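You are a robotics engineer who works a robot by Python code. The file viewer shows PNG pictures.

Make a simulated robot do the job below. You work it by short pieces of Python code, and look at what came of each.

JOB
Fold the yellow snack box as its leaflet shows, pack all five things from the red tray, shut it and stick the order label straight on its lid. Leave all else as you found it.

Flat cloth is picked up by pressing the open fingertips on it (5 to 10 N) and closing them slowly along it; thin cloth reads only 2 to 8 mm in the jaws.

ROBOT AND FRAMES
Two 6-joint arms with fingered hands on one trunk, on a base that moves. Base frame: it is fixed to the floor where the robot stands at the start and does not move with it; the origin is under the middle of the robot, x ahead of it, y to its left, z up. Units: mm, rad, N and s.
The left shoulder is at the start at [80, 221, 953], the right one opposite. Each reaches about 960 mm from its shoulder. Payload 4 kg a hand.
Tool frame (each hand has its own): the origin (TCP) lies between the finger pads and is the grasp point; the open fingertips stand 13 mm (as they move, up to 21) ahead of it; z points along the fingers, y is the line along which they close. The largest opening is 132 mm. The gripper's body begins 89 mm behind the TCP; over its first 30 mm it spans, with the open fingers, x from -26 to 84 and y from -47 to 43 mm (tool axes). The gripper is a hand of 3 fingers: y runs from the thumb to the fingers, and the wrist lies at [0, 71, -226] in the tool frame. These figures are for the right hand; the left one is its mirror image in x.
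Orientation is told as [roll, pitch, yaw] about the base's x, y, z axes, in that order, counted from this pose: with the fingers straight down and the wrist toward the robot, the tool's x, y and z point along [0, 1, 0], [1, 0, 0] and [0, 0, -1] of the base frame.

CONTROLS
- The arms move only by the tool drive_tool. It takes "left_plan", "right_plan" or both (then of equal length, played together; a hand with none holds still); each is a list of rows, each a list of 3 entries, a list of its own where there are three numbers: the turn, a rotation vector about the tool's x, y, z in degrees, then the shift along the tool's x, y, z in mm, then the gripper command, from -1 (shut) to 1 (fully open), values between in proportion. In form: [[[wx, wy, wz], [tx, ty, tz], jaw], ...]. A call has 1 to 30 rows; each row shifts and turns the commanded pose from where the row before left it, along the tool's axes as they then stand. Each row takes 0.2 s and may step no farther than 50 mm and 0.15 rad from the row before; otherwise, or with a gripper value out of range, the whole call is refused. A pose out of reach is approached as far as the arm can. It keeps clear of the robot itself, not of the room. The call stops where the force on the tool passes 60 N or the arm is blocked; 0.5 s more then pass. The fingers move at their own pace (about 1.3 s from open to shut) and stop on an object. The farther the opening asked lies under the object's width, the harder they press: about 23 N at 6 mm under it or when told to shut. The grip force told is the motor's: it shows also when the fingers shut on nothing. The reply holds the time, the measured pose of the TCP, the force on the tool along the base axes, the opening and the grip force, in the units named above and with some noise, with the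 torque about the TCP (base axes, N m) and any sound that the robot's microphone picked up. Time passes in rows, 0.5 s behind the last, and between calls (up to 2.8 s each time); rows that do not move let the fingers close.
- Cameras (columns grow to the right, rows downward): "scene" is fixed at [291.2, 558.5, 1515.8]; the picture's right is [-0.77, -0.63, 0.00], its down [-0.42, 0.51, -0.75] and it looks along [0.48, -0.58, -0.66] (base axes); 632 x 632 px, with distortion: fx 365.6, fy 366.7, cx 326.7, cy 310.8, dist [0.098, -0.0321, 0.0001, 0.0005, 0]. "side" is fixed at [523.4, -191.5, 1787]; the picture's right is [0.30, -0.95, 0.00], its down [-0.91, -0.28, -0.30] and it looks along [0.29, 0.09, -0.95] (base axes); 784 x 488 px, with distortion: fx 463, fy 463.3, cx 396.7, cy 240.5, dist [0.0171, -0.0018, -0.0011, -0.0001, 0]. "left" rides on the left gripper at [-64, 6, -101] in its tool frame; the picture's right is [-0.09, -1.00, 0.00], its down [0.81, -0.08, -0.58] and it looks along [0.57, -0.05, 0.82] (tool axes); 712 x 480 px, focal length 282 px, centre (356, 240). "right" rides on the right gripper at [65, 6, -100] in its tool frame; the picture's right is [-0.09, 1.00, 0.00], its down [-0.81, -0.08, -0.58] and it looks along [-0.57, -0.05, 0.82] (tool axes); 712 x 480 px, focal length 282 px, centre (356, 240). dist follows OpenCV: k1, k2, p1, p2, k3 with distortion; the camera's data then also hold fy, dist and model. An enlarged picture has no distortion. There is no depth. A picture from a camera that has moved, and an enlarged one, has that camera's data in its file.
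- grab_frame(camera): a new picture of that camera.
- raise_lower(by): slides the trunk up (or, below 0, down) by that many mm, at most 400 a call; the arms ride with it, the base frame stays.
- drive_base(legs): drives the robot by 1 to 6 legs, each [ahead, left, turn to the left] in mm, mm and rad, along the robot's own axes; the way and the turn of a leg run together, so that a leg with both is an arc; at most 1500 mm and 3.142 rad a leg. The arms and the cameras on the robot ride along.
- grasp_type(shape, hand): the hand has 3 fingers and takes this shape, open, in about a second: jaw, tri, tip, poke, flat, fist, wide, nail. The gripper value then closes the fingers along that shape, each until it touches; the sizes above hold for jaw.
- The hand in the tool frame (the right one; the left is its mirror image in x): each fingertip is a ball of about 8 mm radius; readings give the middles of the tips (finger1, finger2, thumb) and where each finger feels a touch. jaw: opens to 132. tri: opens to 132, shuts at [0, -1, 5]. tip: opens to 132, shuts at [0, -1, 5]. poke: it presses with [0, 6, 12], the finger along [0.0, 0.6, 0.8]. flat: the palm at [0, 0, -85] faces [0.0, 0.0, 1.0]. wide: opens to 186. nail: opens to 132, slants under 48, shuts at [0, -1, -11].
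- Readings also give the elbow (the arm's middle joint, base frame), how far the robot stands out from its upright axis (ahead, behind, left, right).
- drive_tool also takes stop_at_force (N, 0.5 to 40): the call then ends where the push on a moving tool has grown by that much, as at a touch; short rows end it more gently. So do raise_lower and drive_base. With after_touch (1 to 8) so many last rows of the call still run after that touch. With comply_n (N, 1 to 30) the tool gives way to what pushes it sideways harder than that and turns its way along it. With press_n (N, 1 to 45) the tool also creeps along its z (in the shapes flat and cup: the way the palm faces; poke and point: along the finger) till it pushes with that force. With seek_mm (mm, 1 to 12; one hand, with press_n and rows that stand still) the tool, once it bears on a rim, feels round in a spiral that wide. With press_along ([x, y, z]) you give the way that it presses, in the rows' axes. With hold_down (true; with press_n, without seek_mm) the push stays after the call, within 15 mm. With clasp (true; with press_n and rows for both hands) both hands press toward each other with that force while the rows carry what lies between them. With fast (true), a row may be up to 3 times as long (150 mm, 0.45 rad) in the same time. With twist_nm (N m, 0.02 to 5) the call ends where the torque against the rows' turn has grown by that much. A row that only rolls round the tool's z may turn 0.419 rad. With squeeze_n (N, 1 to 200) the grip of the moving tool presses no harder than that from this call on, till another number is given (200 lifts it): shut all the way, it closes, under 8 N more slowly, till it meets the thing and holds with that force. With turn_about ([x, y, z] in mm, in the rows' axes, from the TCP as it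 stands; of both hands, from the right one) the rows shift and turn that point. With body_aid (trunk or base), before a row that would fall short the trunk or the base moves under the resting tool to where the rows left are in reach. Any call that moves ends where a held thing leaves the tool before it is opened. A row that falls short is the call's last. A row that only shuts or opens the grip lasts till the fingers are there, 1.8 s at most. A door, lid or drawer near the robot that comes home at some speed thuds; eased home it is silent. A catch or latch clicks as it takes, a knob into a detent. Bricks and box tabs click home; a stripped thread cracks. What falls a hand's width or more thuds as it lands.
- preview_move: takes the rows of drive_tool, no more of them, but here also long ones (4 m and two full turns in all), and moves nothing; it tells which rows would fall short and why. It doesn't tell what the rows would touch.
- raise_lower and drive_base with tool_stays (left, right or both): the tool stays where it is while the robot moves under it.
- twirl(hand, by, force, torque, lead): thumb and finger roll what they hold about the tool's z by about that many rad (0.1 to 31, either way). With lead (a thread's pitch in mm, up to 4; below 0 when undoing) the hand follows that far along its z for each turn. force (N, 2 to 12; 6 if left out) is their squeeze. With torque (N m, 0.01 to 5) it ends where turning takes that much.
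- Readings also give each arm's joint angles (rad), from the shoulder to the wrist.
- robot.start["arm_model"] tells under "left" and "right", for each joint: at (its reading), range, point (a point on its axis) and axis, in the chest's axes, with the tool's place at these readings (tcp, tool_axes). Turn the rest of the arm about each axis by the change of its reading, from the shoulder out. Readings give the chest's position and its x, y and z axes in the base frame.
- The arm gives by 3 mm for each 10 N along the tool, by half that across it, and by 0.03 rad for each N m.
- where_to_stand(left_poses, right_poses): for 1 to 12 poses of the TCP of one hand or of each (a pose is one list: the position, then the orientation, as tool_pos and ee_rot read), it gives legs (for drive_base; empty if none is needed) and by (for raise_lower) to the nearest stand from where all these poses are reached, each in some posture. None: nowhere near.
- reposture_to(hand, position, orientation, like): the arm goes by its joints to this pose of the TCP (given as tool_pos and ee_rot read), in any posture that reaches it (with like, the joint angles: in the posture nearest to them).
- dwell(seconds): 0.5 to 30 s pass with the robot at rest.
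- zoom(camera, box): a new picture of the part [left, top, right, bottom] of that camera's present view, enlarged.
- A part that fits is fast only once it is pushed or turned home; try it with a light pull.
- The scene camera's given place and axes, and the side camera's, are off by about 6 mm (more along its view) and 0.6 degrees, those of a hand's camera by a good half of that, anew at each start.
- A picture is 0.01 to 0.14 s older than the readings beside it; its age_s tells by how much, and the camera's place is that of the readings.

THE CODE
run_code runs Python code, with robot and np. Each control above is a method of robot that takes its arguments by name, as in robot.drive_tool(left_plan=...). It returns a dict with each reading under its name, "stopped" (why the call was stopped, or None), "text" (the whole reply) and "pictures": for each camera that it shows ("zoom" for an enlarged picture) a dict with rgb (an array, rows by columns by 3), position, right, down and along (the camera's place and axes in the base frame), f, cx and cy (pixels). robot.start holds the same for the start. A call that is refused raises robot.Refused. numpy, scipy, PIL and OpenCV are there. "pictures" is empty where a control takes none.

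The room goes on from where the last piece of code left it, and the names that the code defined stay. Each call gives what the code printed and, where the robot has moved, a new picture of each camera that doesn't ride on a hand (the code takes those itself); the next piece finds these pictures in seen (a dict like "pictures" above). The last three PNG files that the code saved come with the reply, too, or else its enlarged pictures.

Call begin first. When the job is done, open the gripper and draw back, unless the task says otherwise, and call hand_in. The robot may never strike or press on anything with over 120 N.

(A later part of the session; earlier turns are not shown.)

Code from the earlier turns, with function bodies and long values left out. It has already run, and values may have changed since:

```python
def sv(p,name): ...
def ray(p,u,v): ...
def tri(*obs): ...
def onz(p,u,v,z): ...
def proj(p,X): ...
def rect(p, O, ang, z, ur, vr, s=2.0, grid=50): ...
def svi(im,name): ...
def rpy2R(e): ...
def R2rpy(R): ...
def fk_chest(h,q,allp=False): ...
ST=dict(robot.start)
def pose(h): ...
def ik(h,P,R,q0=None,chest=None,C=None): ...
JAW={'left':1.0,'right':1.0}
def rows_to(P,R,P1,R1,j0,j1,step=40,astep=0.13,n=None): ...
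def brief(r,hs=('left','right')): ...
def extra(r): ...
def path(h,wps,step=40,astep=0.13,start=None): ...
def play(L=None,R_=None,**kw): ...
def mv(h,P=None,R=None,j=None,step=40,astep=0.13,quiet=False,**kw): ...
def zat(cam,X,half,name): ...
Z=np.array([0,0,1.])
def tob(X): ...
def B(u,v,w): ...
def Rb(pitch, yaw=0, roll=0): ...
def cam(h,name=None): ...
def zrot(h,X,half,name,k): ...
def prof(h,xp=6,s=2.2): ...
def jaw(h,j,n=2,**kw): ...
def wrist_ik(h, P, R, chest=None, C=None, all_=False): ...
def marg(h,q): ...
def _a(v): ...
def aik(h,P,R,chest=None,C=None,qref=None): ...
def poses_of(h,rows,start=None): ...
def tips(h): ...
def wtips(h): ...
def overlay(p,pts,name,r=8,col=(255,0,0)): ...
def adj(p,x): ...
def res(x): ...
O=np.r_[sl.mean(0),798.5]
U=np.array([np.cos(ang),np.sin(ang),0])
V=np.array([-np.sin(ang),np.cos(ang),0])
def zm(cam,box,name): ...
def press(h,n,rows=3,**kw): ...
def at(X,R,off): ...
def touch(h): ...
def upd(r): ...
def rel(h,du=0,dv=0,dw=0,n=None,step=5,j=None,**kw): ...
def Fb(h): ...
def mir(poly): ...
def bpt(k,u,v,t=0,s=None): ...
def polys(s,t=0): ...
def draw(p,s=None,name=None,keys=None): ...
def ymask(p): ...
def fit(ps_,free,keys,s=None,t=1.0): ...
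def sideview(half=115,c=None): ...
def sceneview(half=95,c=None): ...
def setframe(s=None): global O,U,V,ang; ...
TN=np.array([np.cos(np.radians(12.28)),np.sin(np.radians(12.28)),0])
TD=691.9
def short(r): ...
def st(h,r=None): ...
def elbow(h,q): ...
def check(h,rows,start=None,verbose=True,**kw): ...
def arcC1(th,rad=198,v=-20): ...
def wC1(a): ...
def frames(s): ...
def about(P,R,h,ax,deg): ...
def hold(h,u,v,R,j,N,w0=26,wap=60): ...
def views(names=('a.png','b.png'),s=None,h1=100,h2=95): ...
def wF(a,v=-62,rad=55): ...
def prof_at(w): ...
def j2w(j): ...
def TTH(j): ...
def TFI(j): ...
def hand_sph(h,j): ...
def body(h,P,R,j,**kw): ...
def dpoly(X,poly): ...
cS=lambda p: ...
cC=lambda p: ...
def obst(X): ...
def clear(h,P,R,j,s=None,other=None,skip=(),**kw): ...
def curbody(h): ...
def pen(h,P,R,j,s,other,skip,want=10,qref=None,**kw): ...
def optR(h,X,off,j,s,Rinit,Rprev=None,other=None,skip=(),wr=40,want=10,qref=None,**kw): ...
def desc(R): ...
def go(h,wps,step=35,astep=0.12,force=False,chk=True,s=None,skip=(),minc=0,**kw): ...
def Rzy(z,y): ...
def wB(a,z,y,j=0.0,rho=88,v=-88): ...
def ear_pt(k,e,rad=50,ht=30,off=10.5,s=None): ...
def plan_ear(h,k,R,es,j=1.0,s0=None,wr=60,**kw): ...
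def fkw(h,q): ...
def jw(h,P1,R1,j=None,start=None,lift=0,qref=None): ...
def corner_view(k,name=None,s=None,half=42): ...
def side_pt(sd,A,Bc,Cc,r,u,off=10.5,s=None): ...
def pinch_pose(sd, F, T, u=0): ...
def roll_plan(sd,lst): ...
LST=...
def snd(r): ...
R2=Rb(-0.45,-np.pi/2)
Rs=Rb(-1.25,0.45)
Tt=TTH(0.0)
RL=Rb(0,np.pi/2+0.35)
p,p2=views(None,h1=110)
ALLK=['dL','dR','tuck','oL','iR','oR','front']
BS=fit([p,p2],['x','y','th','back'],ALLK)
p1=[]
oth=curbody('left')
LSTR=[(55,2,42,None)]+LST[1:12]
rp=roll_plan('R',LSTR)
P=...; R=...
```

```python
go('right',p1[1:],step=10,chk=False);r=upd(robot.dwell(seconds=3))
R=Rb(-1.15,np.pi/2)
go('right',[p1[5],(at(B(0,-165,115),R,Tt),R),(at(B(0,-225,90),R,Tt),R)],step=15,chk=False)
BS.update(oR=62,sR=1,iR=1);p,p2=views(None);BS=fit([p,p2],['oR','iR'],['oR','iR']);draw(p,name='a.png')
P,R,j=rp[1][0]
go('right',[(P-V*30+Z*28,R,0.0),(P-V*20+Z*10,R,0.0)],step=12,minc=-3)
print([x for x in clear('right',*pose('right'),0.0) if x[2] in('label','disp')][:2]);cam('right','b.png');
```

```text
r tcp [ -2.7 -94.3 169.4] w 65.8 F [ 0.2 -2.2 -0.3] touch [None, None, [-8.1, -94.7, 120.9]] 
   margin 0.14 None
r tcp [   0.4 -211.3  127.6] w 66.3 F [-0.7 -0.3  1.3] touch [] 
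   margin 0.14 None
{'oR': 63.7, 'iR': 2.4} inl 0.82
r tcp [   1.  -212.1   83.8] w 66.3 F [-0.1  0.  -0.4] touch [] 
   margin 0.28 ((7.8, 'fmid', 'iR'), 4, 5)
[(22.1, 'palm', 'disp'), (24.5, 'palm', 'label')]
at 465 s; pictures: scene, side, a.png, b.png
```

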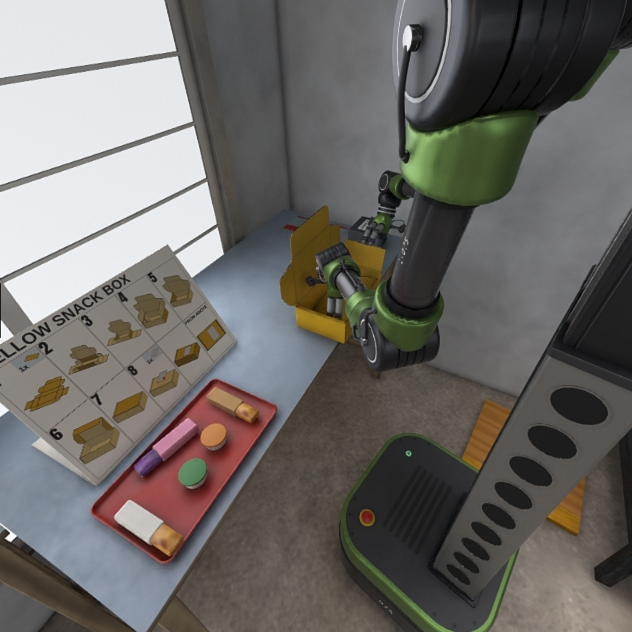

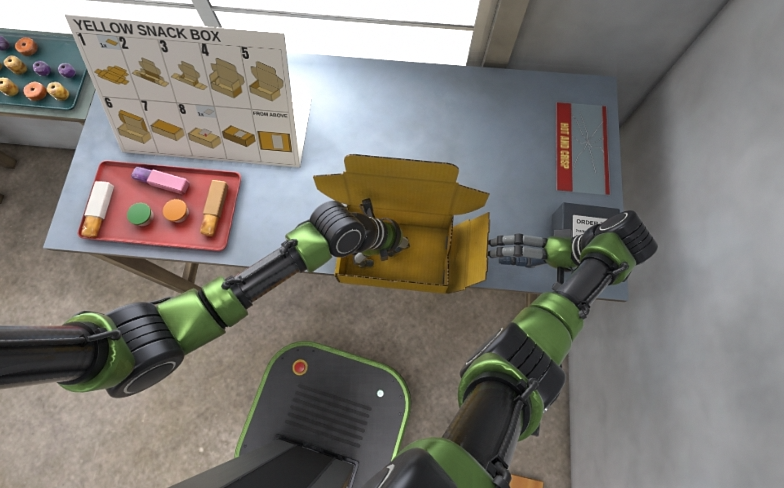

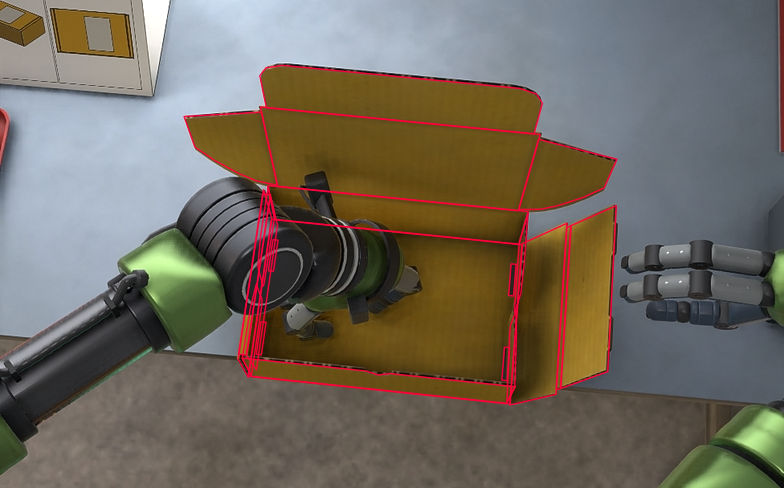

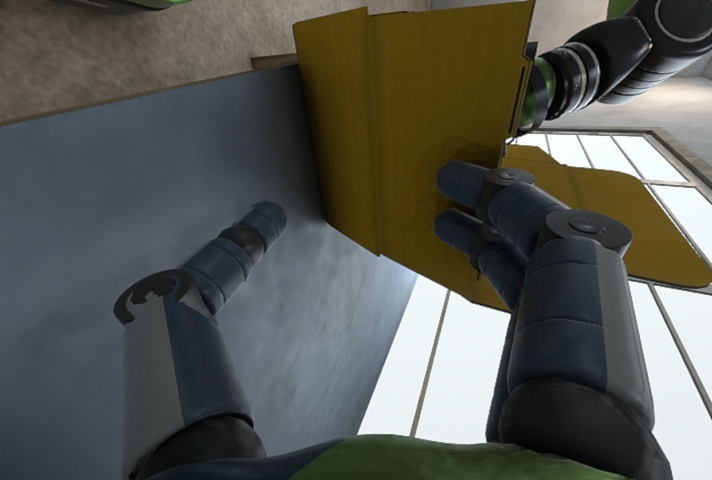

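```python
W=[w[0] for w in rp];W=[(w[0],w[1],0.0 if i<6 else w[2]) for i,w in enumerate(W)]
go('right',W[1:8],step=8,chk=False);r=upd(robot.dwell(seconds=1));print(ST['right_mean force'],ST['right_finger_force'],tips('right'))
BS.update(oR=90,sR=45,iR=45,eFR=90,eBR=90);p=corner_view('eFR',half=55);draw(p,name='a.png',keys=['base','iR']);cam('right','b.png');
```

```text
r tcp [  -1.2 -102.9   69.3] w 49.1 F [ 0.9 -6.   4.1] touch [[-14.2, -68.7, 78.0], [8.8, -71.0, 77.8], [-1.2, -119.6, 46.3]] 
   margin 0.36 None
[1.1, -4.58, 4.0] 0.7 [[ -11.85  -70.32   85.03]
 [  12.25  -70.44   85.5 ]
 [  -0.57 -124.96   44.7 ]]
at 471 s; pictures: scene, side, a.png, b.png
```

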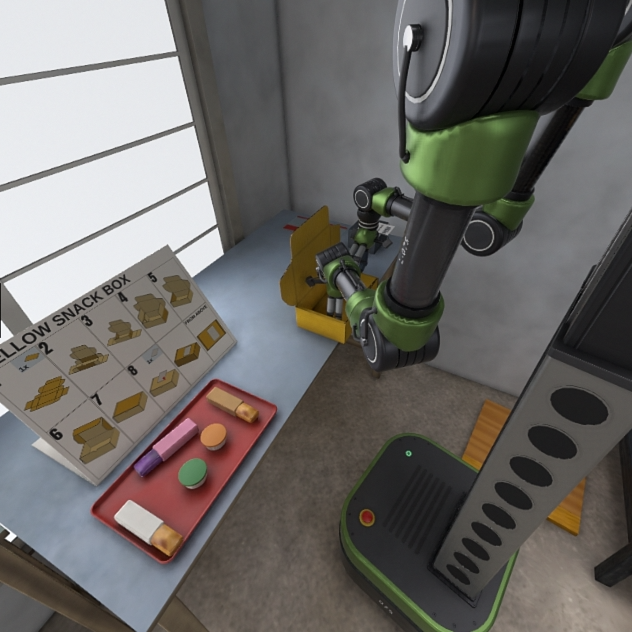

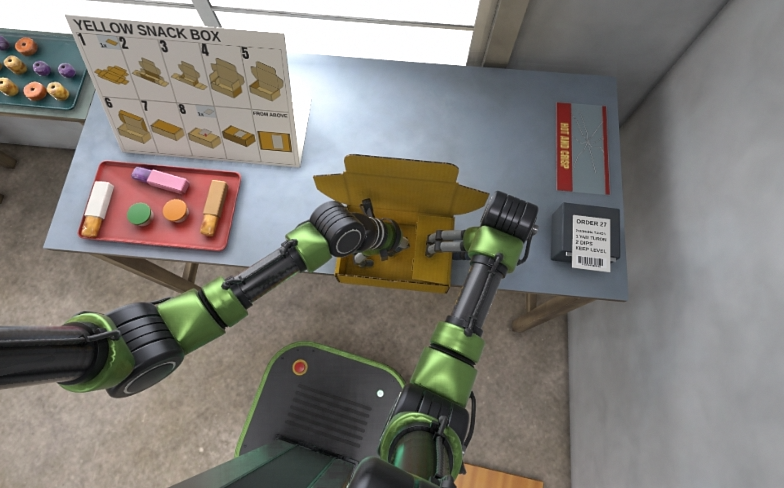

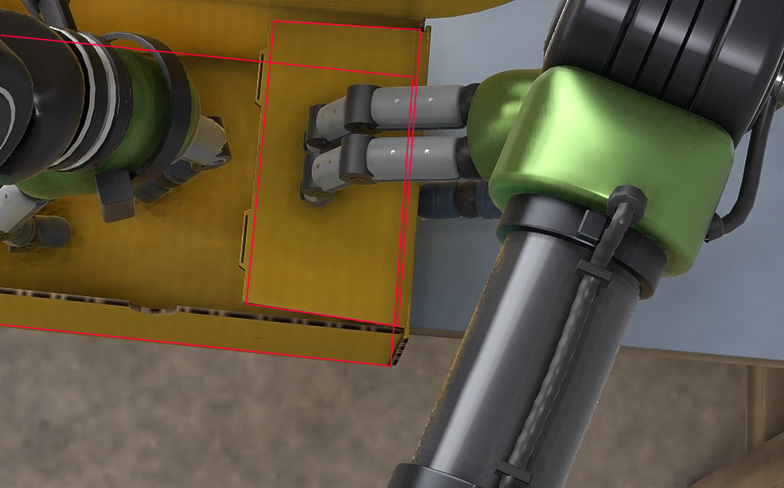

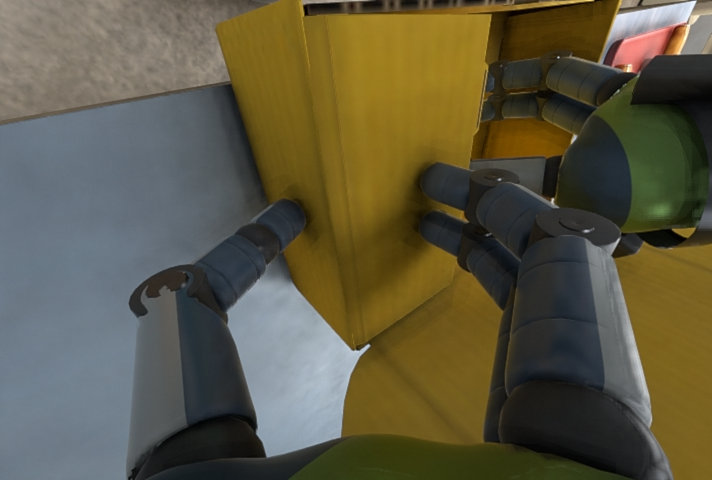

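```python
def stepR(w,step=6):
    for k in range(3):
        r=play(None,path('right',[w],step=step));st('right',r);print('  ',ST['right_finger_force'],tips('right').round(1).tolist())
        if not r['stopped']: break
    return r
for w in W[8:11]: stepR((w[0]-V*2,w[1],w[2]))
for F,T in [((73,29),(129,24)),((76,22),(129,18)),((84,19),(129,16))]:
    stepR(pinch_pose('R',np.array(F,float),np.array(T,float)),4)
p=corner_view('eFR',half=50);sv(p,'a.png');cam('right','b.png');
```

```text
r tcp [ -0.9 -99.7  57.7] w 50.0 F [-0.8 -0.5  1.7] touch [[-11.2, -69.0, 63.1], [11.2, -68.5, 63.8], None] 
   0.0 [[-12.7, -67.8, 69.5], [11.4, -67.6, 69.7], [-0.6, -127.3, 36.7]]
r tcp [   0.3 -101.9   51.5] w 43.7 F [-2.   0.4  2.5] touch [[-11.3, -75.3, 53.2], [10.9, -74.9, 52.6], [0.9, -118.0, 38.0]] 
   5.1 [[-11.6, -72.4, 59.0], [11.8, -71.3, 59.7], [0.2, -125.9, 38.1]]
r tcp [  -0.5 -105.5   47.7] w 38.0 F [-0.5  3.1  2.7] touch [[-11.7, -81.5, 48.5], [10.9, -82.0, 47.6], [-0.4, -118.6, 36.7]] 
   4.9 [[-12.3, -77.7, 52.3], [11.9, -78.3, 52.6], [-0.1, -127.5, 36.3]]
r tcp [  -0.7 -100.3   29.9] w 39.8 F [ 0.6 -1.5  3.4] touch [[-11.7, -77.4, 23.5], [10.7, -76.5, 24.4], [-1.1, -119.2, 24.3]] 
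   0.1 [[-13.3, -70.6, 27.8], [11.3, -70.9, 27.3], [-0.9, -126.3, 24.2]]
r tcp [   1.3 -103.9   26.8] w 32.6 F [-1.7 -2.6  3.7] touch [[-9.5, -85.5, 21.1], [12.7, -84.3, 21.2], [1.0, -118.9, 22.4]] 
   2.2 [[-10.8, -79.3, 23.3], [13.6, -78.7, 24.4], [1.5, -126.4, 22.5]]
r tcp [   1.9 -106.5   21.5] w 29.8 F [ 1.7 -4.7  7.3] touch [[-9.2, -92.4, 17.5], [13.1, -91.7, 17.3], [1.6, -119.3, 17.4]] 
   11.3 [[-8.9, -85.6, 20.2], [14.2, -86.1, 19.5], [2.1, -125.3, 19.2]]
at 478 s; pictures: scene, side, a.png, b.png
```

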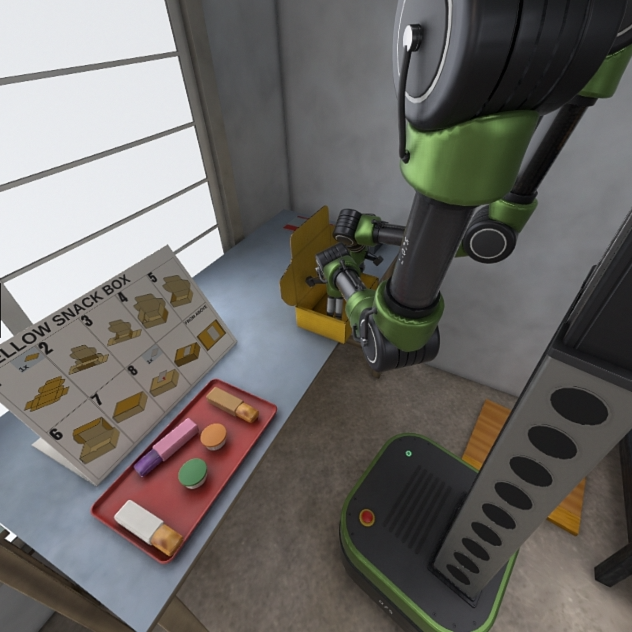

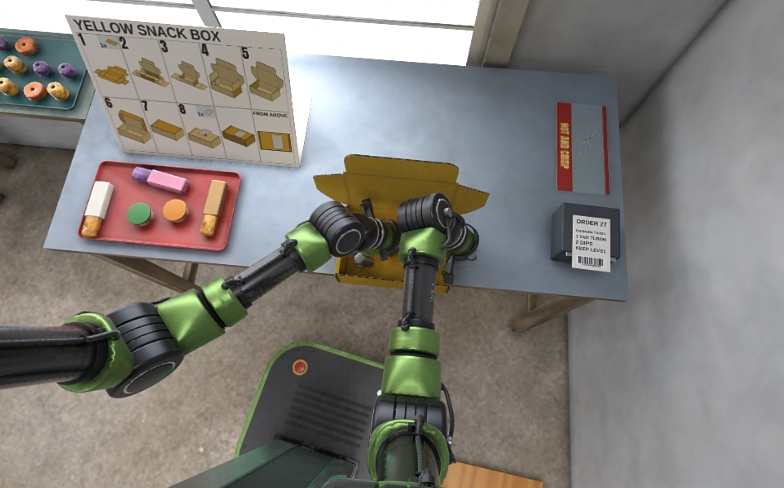

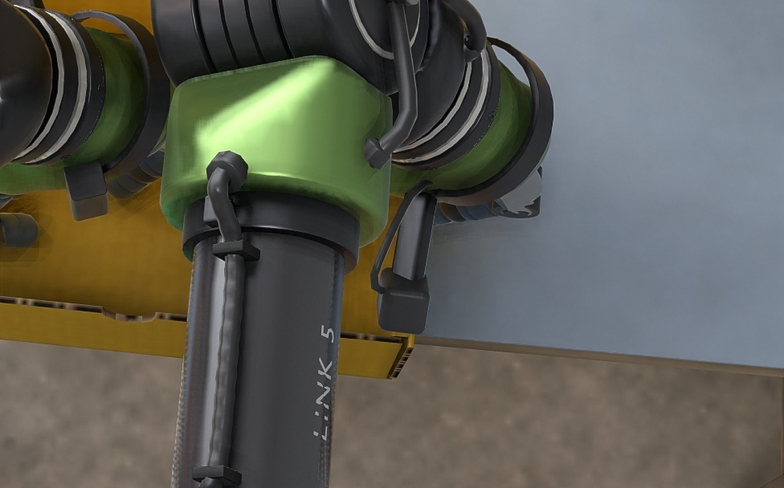

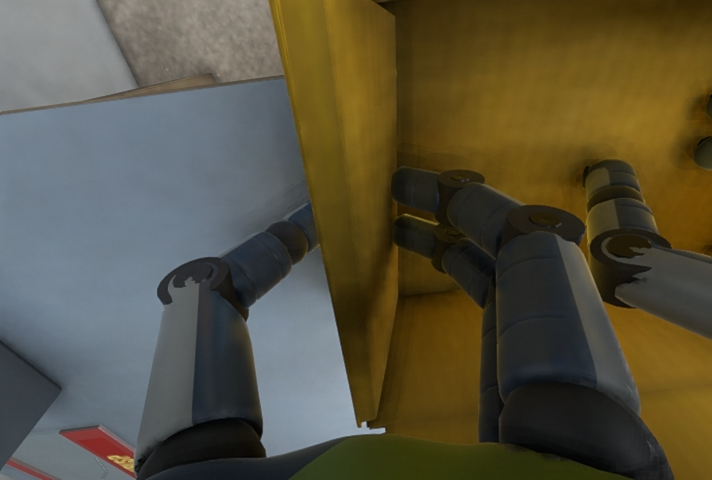

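```python
for F,T in [((93,24),(128,20)),((102,25),(128,19))]:
    stepR(pinch_pose('R',np.array(F,float),np.array(T,float)),3)
P,R=pose('right');r=play(None,path('right',[(P-V*1.5,R,-1)],step=0.7));st('right',r)
r=jaw('right',-1,2);st('right',r);print(ST['right_finger_force'],tips('right').round(1).tolist())
```

```text
r tcp [  -0.5 -107.5   22.2] w 26.4 F [ 6.1 -4.7  0. ] touch [[-12.5, -93.5, 19.2], [9.8, -93.3, 18.8], [-0.4, -118.1, 17.5]] 
   23.1 [[-12.3, -87.1, 20.4], [11.2, -87.5, 20.3], [-0.8, -124.4, 18.4]]
r tcp [  -3.  -114.3   24.4] w 18.4 F [ 3.5 -1.1 -2.9] touch [[-15.9, -107.2, 24.2], [7.7, -107.3, 24.9], [-3.2, -118.5, 20.9]] 
   23.4 [[-15.5, -100.7, 24.3], [8.8, -101.2, 24.3], [-3.1, -124.4, 21.2]]
r tcp [  -3.8 -116.4   24. ] w 12.3 F [ 2.9 -1.9 -2.5] touch [[-15.9, -109.3, 23.4], [7.6, -110.1, 22.5], [-3.3, -119.8, 18.5]] 
r tcp [  -3.9 -116.5   23.9] w 11.7 F [ 2.5 -1.9 -3.1] touch [[-15.6, -108.9, 22.9], [7.2, -111.0, 24.1], [-5.0, -119.2, 19.7]] 
22.8 [[-15.2, -103.1, 23.5], [7.7, -104.7, 24.0], [-4.0, -125.3, 19.6]]
at 482 s; pictures: scene, side
```

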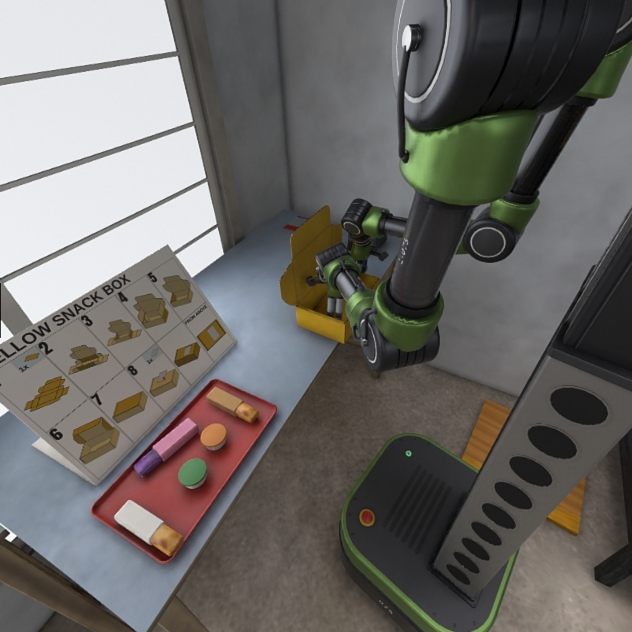

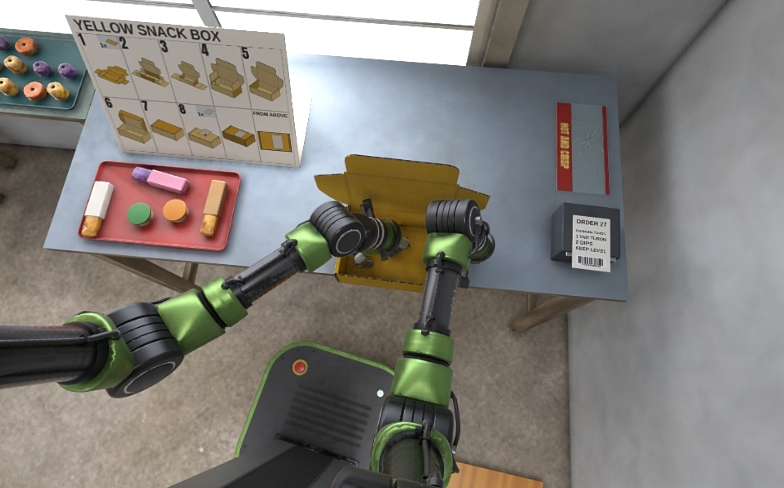

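```python
r=rel('right',dw=-3,n=3);st('right',r);r=rel('right',dw=-2,n=3);st('right',r)
for j in(-0.72,-0.5):
    r=jaw('right',j,3);st('right',r)
r=upd(robot.dwell(seconds=1));st('right',r)
P,R=pose('right');R2=Rb(-0.45,np.pi/2)
go('right',[(P+Z*40,R,-0.4),(B(-5,-114,105),R2),(B(-40,-220,150),Rb(-0.7,1.0))],step=20,minc=-1)
p,p2=views(None);sv(p,'a.png');sv(p2,'b.png')
```

```text
r tcp [  -3.4 -118.1   23.1] w 11.6 F [ 1.3 -0.4  0. ] touch [[-15.5, -110.6, 22.6], [6.9, -111.6, 21.9], [-3.4, -121.2, 18.4]] 
r tcp [  -3.  -118.6   22.6] w 11.9 F [-1.4  1.4  0.7] touch [[-15.3, -111.0, 22.6], [8.2, -111.2, 22.8], [-3.0, -120.5, 17.5]] 
r tcp [  -2.6 -117.5   22.7] w 16.7 F [-0.5 -0.4  0.1] touch [] heard: click, click
r tcp [  -2.6 -117.5   22.7] w 32.9 F [-1.1  0.3 -0.3] touch [] heard: click, click
r tcp [  -2.6 -117.5   22.7] w 32.9 F [ 0.1  0.3 -0.1] touch [] 
right margin 0.18 jump 0.08 elbow 260 (11, [0.49, 0.02, 0.0, 1.81, -0.0, -1.83, -1.68])
Traceback (most recent call last):
  File "code89", line 7, in <module>
    go('right',[(P+Z*40,R,-0.4),(B(-5,-114,105),R2),(B(-40,-220,150),Rb(-0.7,1.0))],step=20,minc=-1)
    ~~^^^^^^^^^^^^^^^^^^^^^^^^^^^^^^^^^^^^^^^^^^^^^^^^^^^^^^^^^^^^^^^^^^^^^^^^^^^^^^^^^^^^^^^^^^^^^^
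  File "code46", line 11, in go
    check(h,rows);raise Exception(f'not run: margin {m} worst {worst}')
                  ^^^^^^^^^^^^^^^^^^^^^^^^^^^^^^^^^^^^^^^^^^^^^^^^^^^^^
Exception: not run: margin 0.17557490136061382 worst ((-10.0, 'fmid', 'iR'), 0, 12)
at 487 s; pictures: scene, side
```

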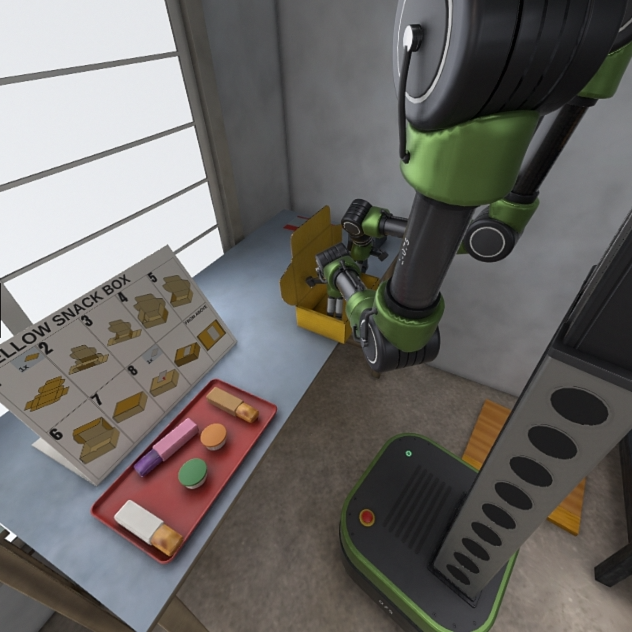

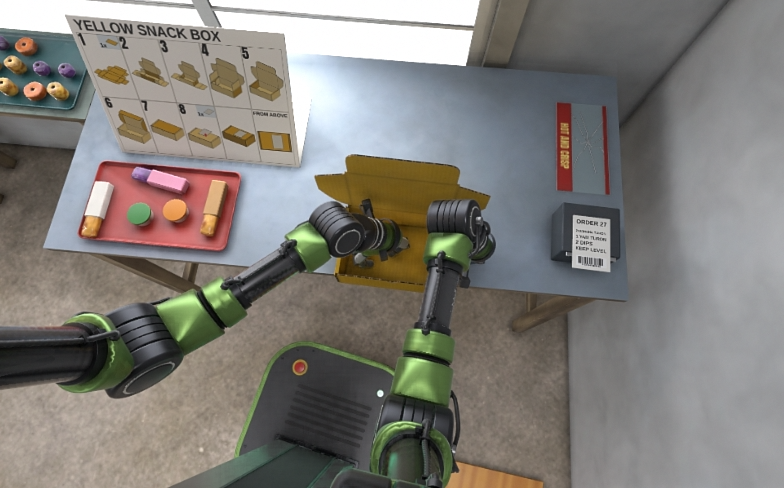

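```python
BS.update(oR=90,sR=90,iR=90)
go('right',[(P+Z*40,R,-0.4),(B(-5,-114,105),R2),(B(-40,-220,150),Rb(-0.7,1.0))],step=20,minc=-1)
rel('left',dw=15,step=8);P,R=pose('left')
go('left',[(B(-15,34,110),R),(B(-40,220,130),R)],step=30)
p,p2=views(None,h1=80,h2=70);BS=fit([p,p2],['x','y','th','back'],['dL','dR','tuck','oL','oR','front']);setframe();sv(p,'a.png');sv(p2,'b.png')
```

```text
r tcp [ -39.7 -223.2  150.2] w 39.4 F [0.3 0.8 0.7] touch [] 
   margin 0.18 ((10.3, 'ftip', 'iR'), 0, 12)
l tcp [-41.2 219.1 128.5] w 40.6 F [-0.1 -0.1  0.8] touch [] 
   margin 0.31 ((8.3, 'fprox', 'iL'), 0, 11)
{'x': 784.6, 'y': -106.7, 'th': 10.3, 'back': 85.7} inl 0.77
at 494 s; pictures: scene, side, a.png, b.png
```

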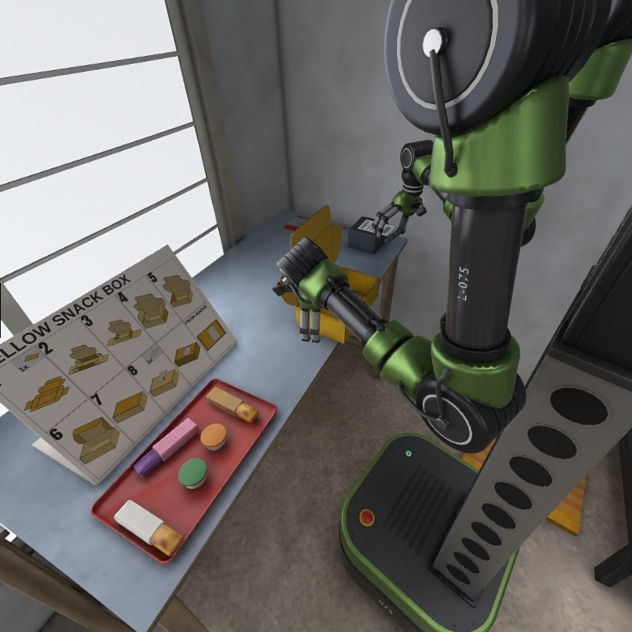

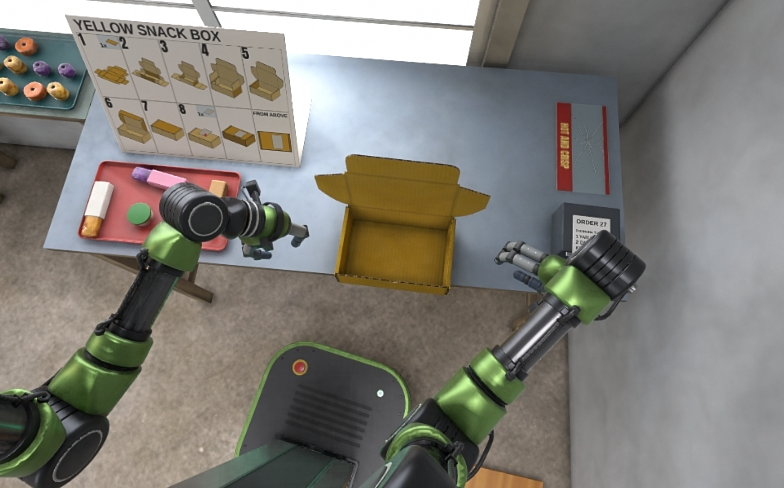

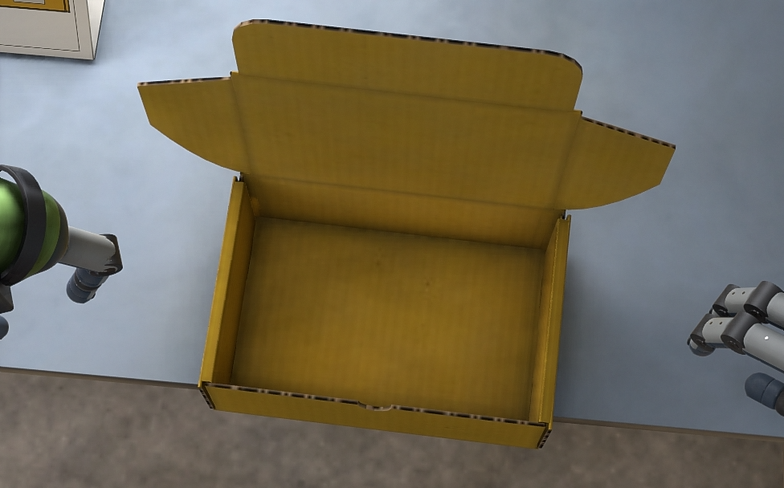

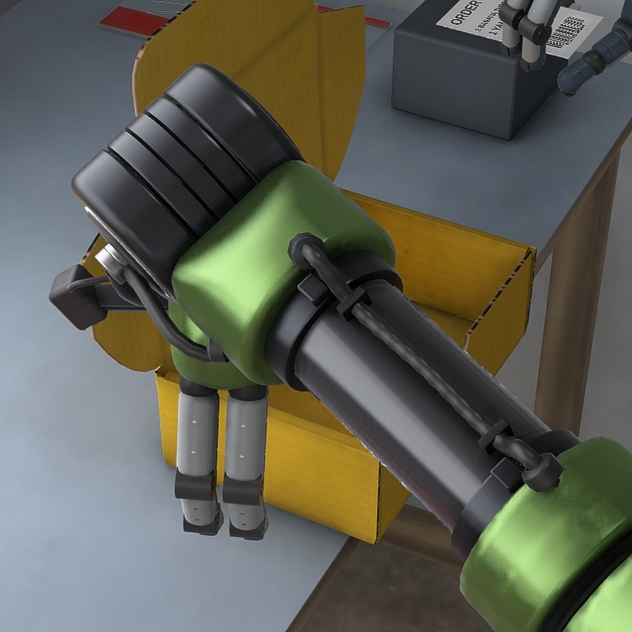

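```python
P,R=pose('left')
go('left',[(B(-150,130,150),Rb(-0.3,np.pi/2))],step=30)
pA=zm('side',[65,145,255,260],'a.png');pB=zm('scene',[85,370,285,570],'b.png')
TO=np.array([700,420,801.]);ta=np.radians(12.28)
svi(rect(pA,TO,ta,840,(-130,150),(-200,200),2.6,20),'c.png')
```

```text
l tcp [-146.8  132.8  152.1] w 40.6 F [ 0.1 -0.4  0.1] touch [] 
   margin 0.41 ((59.5, 'ttip', 'oL'), 2, 5)
at 496 s; pictures: scene, side, a.png, b.png, c.png
```

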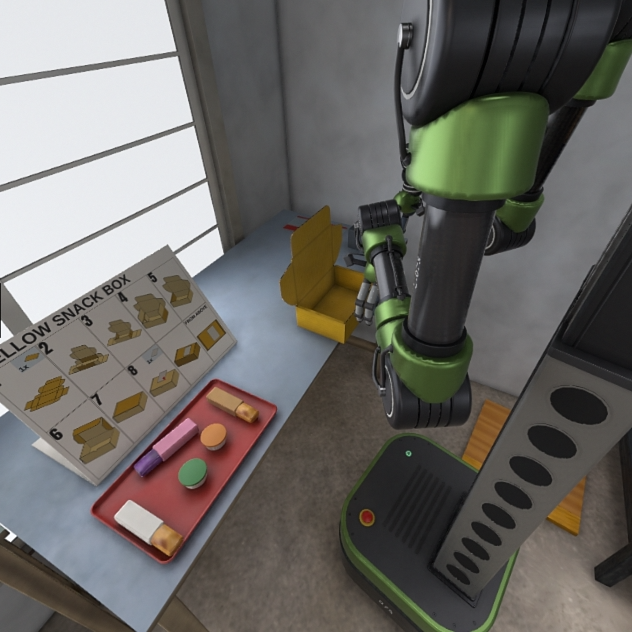

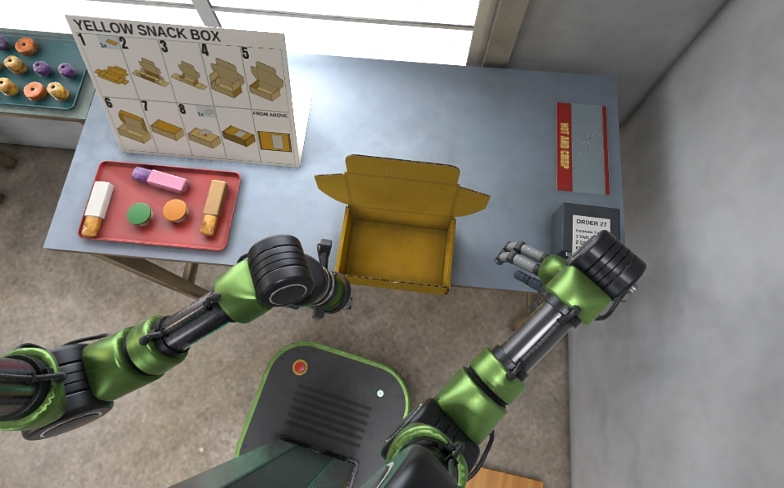

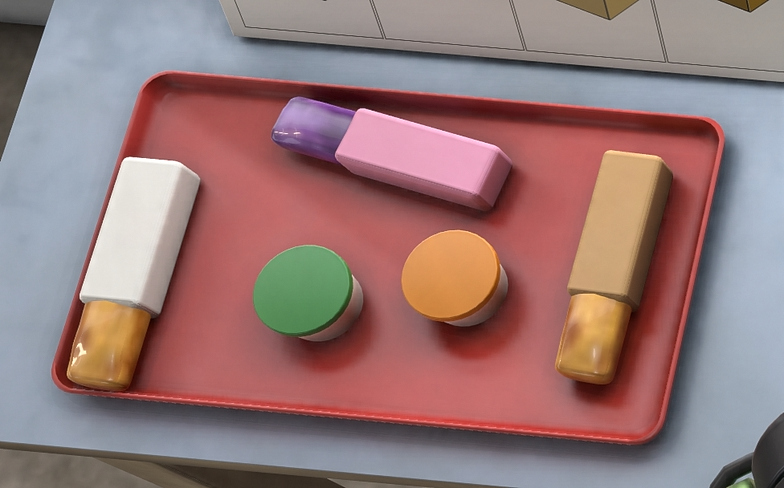

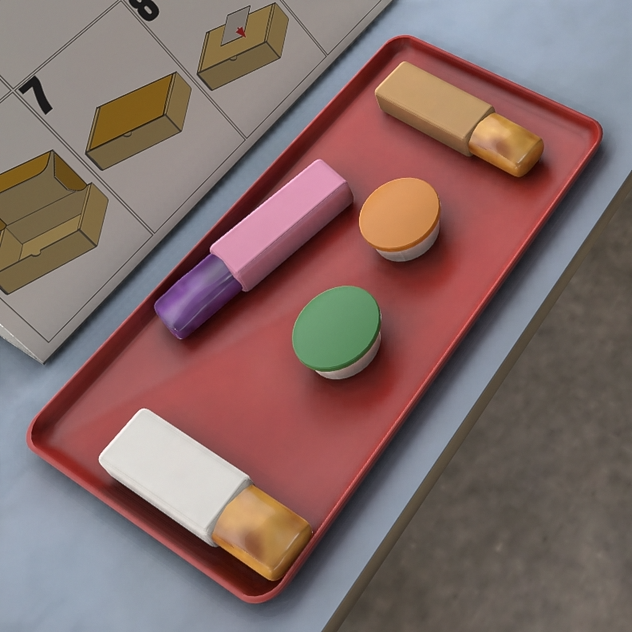

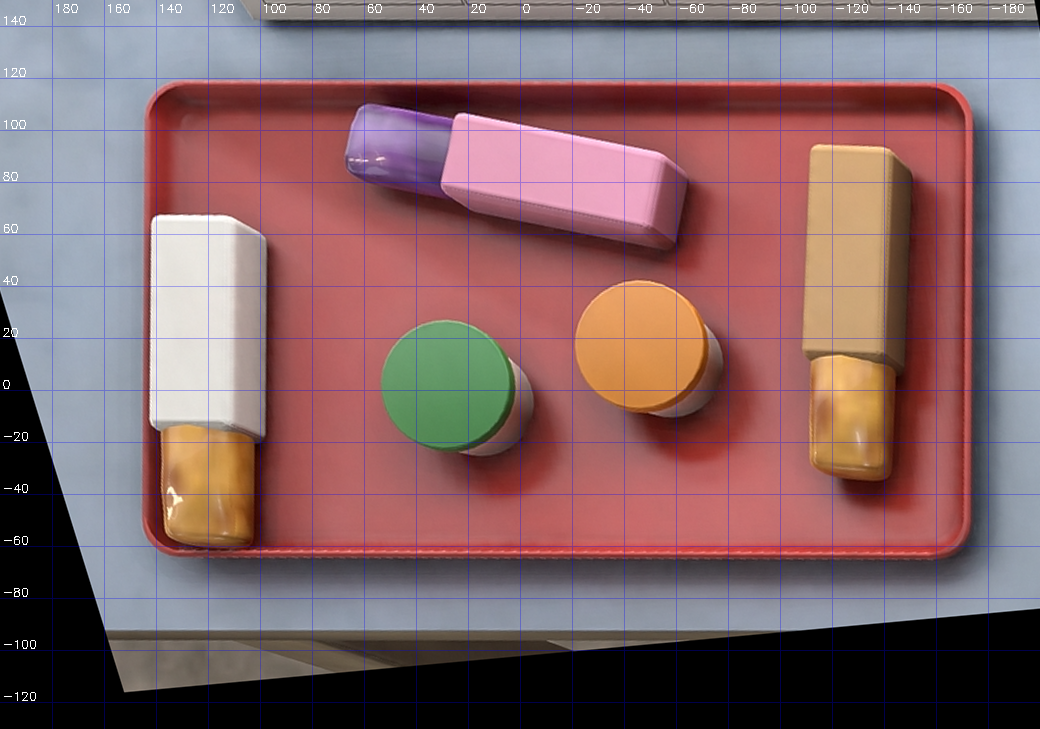

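```python
IT={'brown':[((607,151),(376,91)),((661,153),(404,62)),((626,296),(493,106)),((569,290),(466,138))],
'pink':[((357,109),(211,249)),((498,149),(320,160)),((477,193),(345,180)),((337,153),(239,272))],
'white':[((123,158),(101,456)),((179,160),(144,409)),((140,304),(249,477)),((81,299),(205,528))],
'green':[((303,290),(336,328))],'orange':[((451,276),(399,214))]}
for k,l in IT.items():
    X=[tri((pA,*a),(pB,*b)) for a,b in l];print(k,[(x.round(1).tolist(),round(e,1)) for x,e in X])
print('tray rim',tri((pA,716,121),(pB,402,37)),tri((pA,57,383),(pB,256,602)))
print('tub bottom side',onz(pA,508,285,803),onz(pB,405,262,803))
```

```text
brown [([820.7, 338.3, 824.3], np.float64(0.3)), ([827.7, 309.9, 823.1], np.float64(0.8)), ([747.4, 294.7, 823.6], np.float64(0.5)), ([741.1, 324.0, 825.0], np.float64(0.4))]
pink [([802.5, 477.8, 825.1], np.float64(0.3)), ([804.7, 395.9, 823.0], np.float64(0.6)), ([777.7, 394.9, 824.6], np.float64(0.9)), ([775.1, 475.6, 825.8], np.float64(0.0))]
white [([737.9, 583.7, 826.8], np.float64(0.4)), ([745.8, 556.0, 823.9], np.float64(0.5)), ([667.0, 538.3, 822.6], np.float64(1.2)), ([660.2, 567.0, 826.4], np.float64(1.9))]
green [([699.4, 458.7, 823.9], np.float64(0.8))]
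orange [([730.4, 387.9, 824.0], np.float64(1.1))]
tray rim (array([856.32, 293.11, 813.46]), np.float64(2.0890481291024825)) (array([617.01, 569.49, 809.53]), np.float64(2.435656979548669))
tub bottom side [738.4  368.15 803.  ] [714.5  401.99 803.  ]
at 496 s; pictures: none, as the robot has not moved
```

```python
print(O@TN-TD)
Rp=Rb(0,np.pi/2+np.radians(4.6+2))
go('left',[(B(-105,0,120),Rp,1.0),(B(-103,0,32),Rp)],step=30)
print(tips('left'))
P,R=pose('left')
go('left',[(P+TN*88,R)],step=8,chk=False)
BS.update(x=BS['x']+75*TN[0],y=BS['y']+75*TN[1],th=12.3)
r=rel('left',du=-25,step=10);r=rel('left',dw=85,step=25)
p,p2=views(None,h1=90,h2=80);BS=fit([p,p2],['x','y','th','back'],['dL','dR','tuck','oL','oR','front']);setframe();draw(p,name='a.png');print(O@TN-TD)
```

```text
52.03403172183437
l tcp [-108.7   -1.1   32.5] w 132.0 F [ 1.3 -0.5 -0.2] touch [] 
   margin 0.35 ((8.9, 'tprox', 'front'), 7, 8)
[[-106.26   73.2    27.58]
 [-128.95   70.95   27.48]
 [-100.68  -76.62   27.43]]
l tcp [-19.5  -0.   31.3] w 132.0 F [ 0.5 -0.1 -0.1] touch [] 
   margin 0.47 None
{'x': 851.2, 'y': -90.3, 'th': 12.1, 'back': 85.0} inl 0.75
120.63767697817843
at 503 s; pictures: scene, side, a.png
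```

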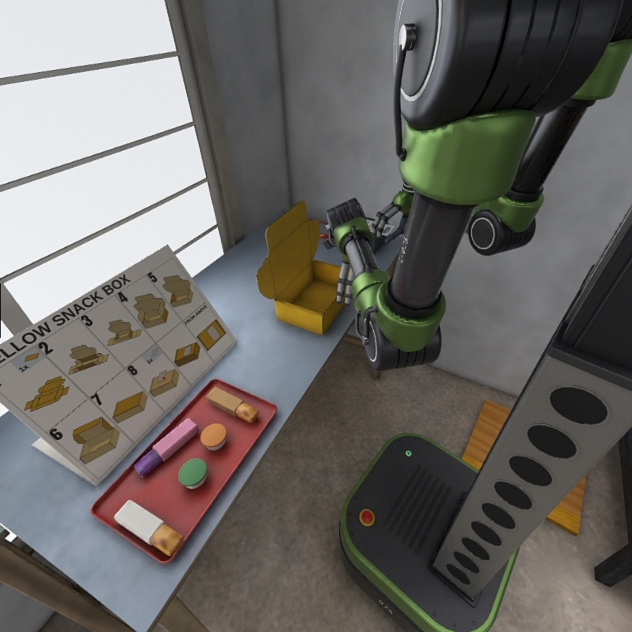

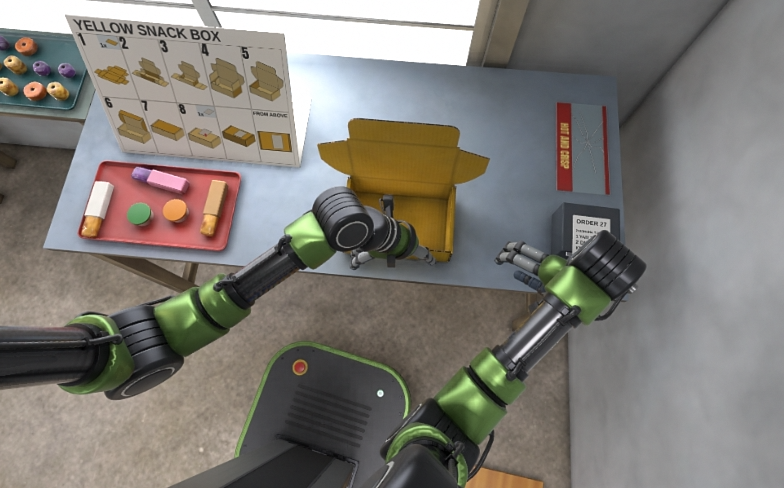

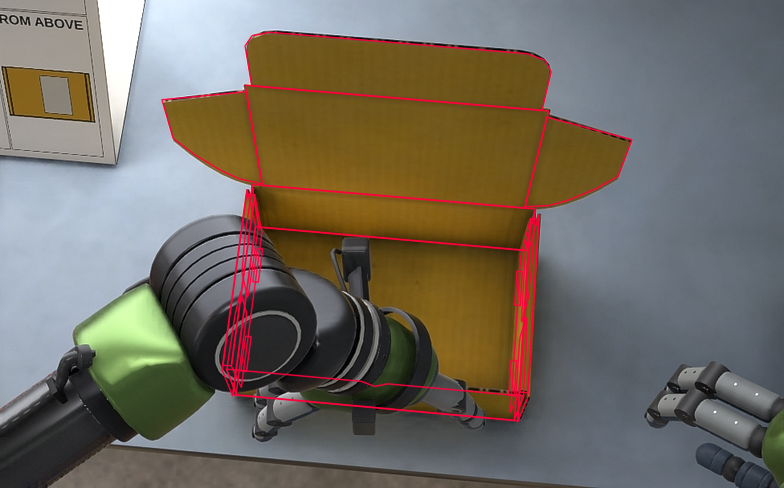

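```python
RL=Rb(0,np.pi/2)
go('left',[(B(-15,10,115),RL,0.4),(B(-13,10,45),RL)],step=25)
hold('left',-13,10,RL,0.4,25,wap=36)
def dust_pt(k,e,d=48,sl=88,off=10.5,s=None):
    s=dict(BS if s is None else s);s[k]=e;sg=1 if k=='dL' else -1
    return bpt(k,144.5+sl,sg*(104+d),-off,s),s
def plan_dust(h,k,R,es,j=0.0,wr=60):
    oth=curbody('left' if h=='right' else 'right');out=[];q=None
    for e in es:
        X,s=dust_pt(k,e);s[k]=max(e,0)
        P,R,c=optR(h,X,TTH(j),j,s,R,other=oth,skip=[('ttip',k),('tmid',k)],want=10,qref=q,wr=wr);q=aik(h,P,R,qref=q);out.append((P,R,j))
        print(e,round(c),desc(R),None if q is None else q.round(2),clear(h,P,R,j,s,other=oth,skip=[('ttip',k)])[:3])
    return out
pDR=plan_dust('right','dR',Rzy([-0.1,1,-0.15],[0,0,1]),[-20,10,35,60,80,100,118])
```

```text
l tcp [-12.8  13.2  43.6] w 91.6 F [-0.  -0.1  0.3] touch [] 
   margin 0.57 ((8.5, 'cam', 'lid'), 6, 7)
left margin 0.92 jump 0.05 elbow 263 (0, [-0.5, 0.24, 0.0, 1.22, 0.6, -1.05, 2.08])
l tcp [-12.2   7.   14.9] w 93.0 F [-4.9  3.2 29.5] touch [[-1.5, 66.1, 2.0], [-25.1, 66.5, 1.7], [-12.9, -53.9, 1.7]] 
-20 3 z[ 0.05  0.96 -0.29] y[-0.08  0.29  0.95] [ 0.27  0.8   0.    0.5   0.56 -1.51 -2.14] [(11.3, 'ftip', 'tuck'), (15.5, 'tmid', 'dR'), (16.3, 'fmid', 'tuck')]
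10 0 z[ 0.05  0.96 -0.29] y[-0.08  0.29  0.95] [ 0.3   0.68  0.    0.72  0.55 -1.62 -2.11] [(2.5, 'tmid', 'dR'), (19.4, 'ftip', 'tuck'), (22.9, 'tprox', 'dR')]
35 0 z[ 0.05  0.96 -0.29] y[-0.08  0.29  0.95] [ 0.31  0.59  0.    0.89  0.55 -1.69 -2.08] [(7.2, 'tmid', 'dR'), (21.3, 'ftip', 'tuck'), (27.0, 'fmid', 'tuck')]
60 0 z[ 0.05  0.96 -0.29] y[-0.08  0.29  0.95] [ 0.31  0.51  0.    1.03  0.56 -1.73 -2.05] [(10.8, 'tmid', 'dR'), (28.1, 'ftip', 'tuck'), (32.1, 'fmid', 'tuck')]
80 0 z[ 0.05  0.96 -0.29] y[-0.08  0.29  0.95] [ 0.3   0.46  0.    1.12  0.56 -1.75 -2.02] [(12.2, 'tmid', 'dR'), (35.0, 'ftip', 'tuck'), (36.9, 'fmid', 'tuck')]
100 0 z[ 0.06  0.96 -0.28] y[-0.09  0.29  0.95] [ 0.27  0.42  0.    1.18  0.57 -1.75 -1.99] [(12.2, 'tmid', 'dR'), (39.5, 'ftip', 'tuck'), (39.6, 'ttip', 'lid')]
118 0 z[ 0.06  0.96 -0.28] y[-0.09  0.29  0.95] [ 0.25  0.4   0.    1.2   0.58 -1.75 -1.96] [(11.1, 'tmid', 'dR'), (37.4, 'tmid', 'lid'), (37.7, 'ftip', 'tuck')]
at 510 s; pictures: scene, side
```

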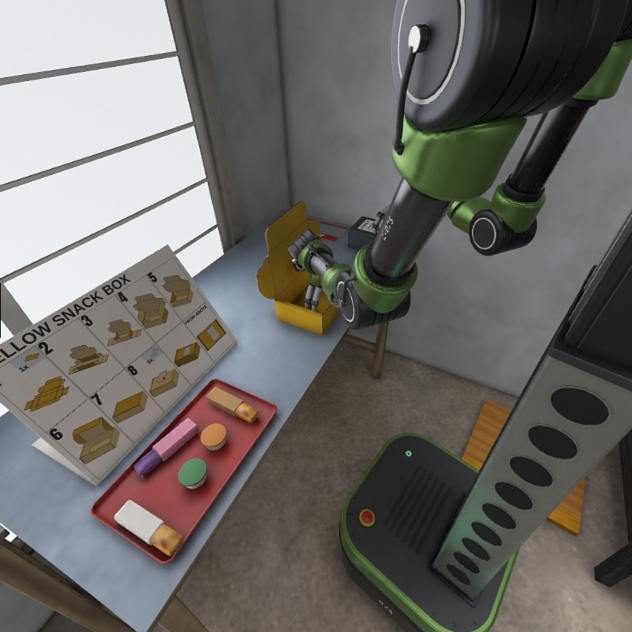

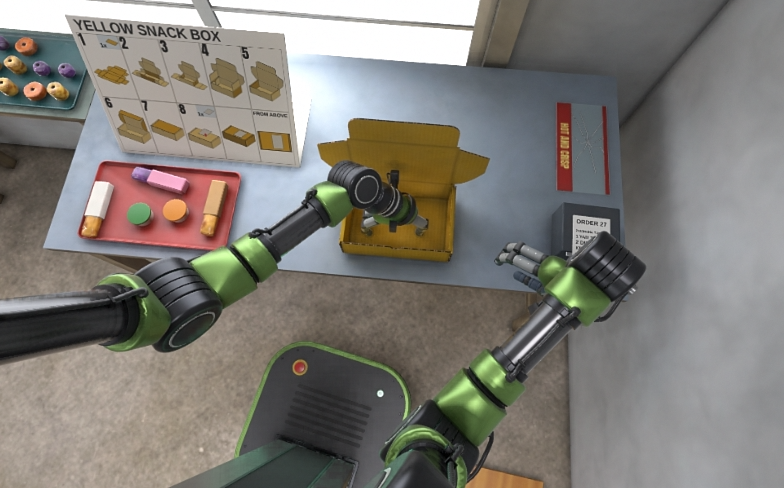

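```python
P0,R0_,_=pDR[0]
go('right',jw('right',P0-V*55-U*70,R0_,j=0.0)+[(P0-V*45,R0_),(P0,R0_)],step=30)
go('right',pDR[1:3],step=8,chk=False)
p=sideview(70);draw(p,dict(BS,dR=35),'a.png',keys=['lid','dR','tuck','back'])
go('right',pDR[3:5],step=8,chk=False)
p=sideview(70);draw(p,dict(BS,dR=80),'b.png',keys=['lid','dR','tuck','back']);
```

```text
right OUT OF REACH at row 12 [ 106.99 -182.08  199.95]
Traceback (most recent call last):
  File "code95", line 3, in <module>
    go('right',jw('right',P0-V*55-U*70,R0_,j=0.0)+[(P0-V*45,R0_),(P0,R0_)],step=30)
    ~~^^^^^^^^^^^^^^^^^^^^^^^^^^^^^^^^^^^^^^^^^^^^^^^^^^^^^^^^^^^^^^^^^^^^^^^^^^^^^
  File "code46", line 11, in go
    check(h,rows);raise Exception(f'not run: margin {m} worst {worst}')
                  ^^^^^^^^^^^^^^^^^^^^^^^^^^^^^^^^^^^^^^^^^^^^^^^^^^^^^
Exception: not run: margin -1 worst ((11.3, 'ftip', 'tuck'), 14, 15)
at 510 s; pictures: none, as the robot has not moved
```

```python
r=upd(robot.raise_lower(by=-50,tool_stays='both'));print(ST['chest position'],r['stopped']);r=press('left',25,3,hold_down=True);st('left',r)
go('right',jw('right',P0-V*50-U*70,R0_,j=0.0)+[(P0-V*40,R0_),(P0,R0_)],step=30)
go('right',pDR[1:3],step=8,chk=False)
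p=sideview(70);draw(p,dict(BS,dR=35),'a.png',keys=['lid','dR','tuck','back'])
go('right',pDR[3:5],step=8,chk=False)
p=sideview(70);draw(p,dict(BS,dR=80),'b.png',keys=['lid','dR','tuck','back']);
```

```text
[335.5, -13.8, 1443.1] None
l tcp [-11.9   7.2  14.6] w 89.1 F [-4.6  2.2 25. ] touch [[-1.5, 65.6, 1.5], [-23.7, 67.0, 1.5], [-12.4, -51.5, 1.9]] 
r tcp [ 106.3 -137.   198.2] w 65.6 F [-0.6  0.2 -0.1] touch [] 
   margin 0.04 ((11.3, 'ftip', 'tuck'), 14, 15)
r tcp [  64.1 -140.5  204.4] w 66.8 F [ 1.9 -0.9 -0.1] touch [None, None, [61.2, -147.1, 161.1]] 
   margin 0.17 None
r tcp [  34.4 -112.8  204.4] w 64.8 F [ 1.9 -2.2 -1.2] touch [None, None, [34.6, -112.9, 156.6]] 
   margin 0.12 None
at 520 s; pictures: scene, side, a.png, b.png
```

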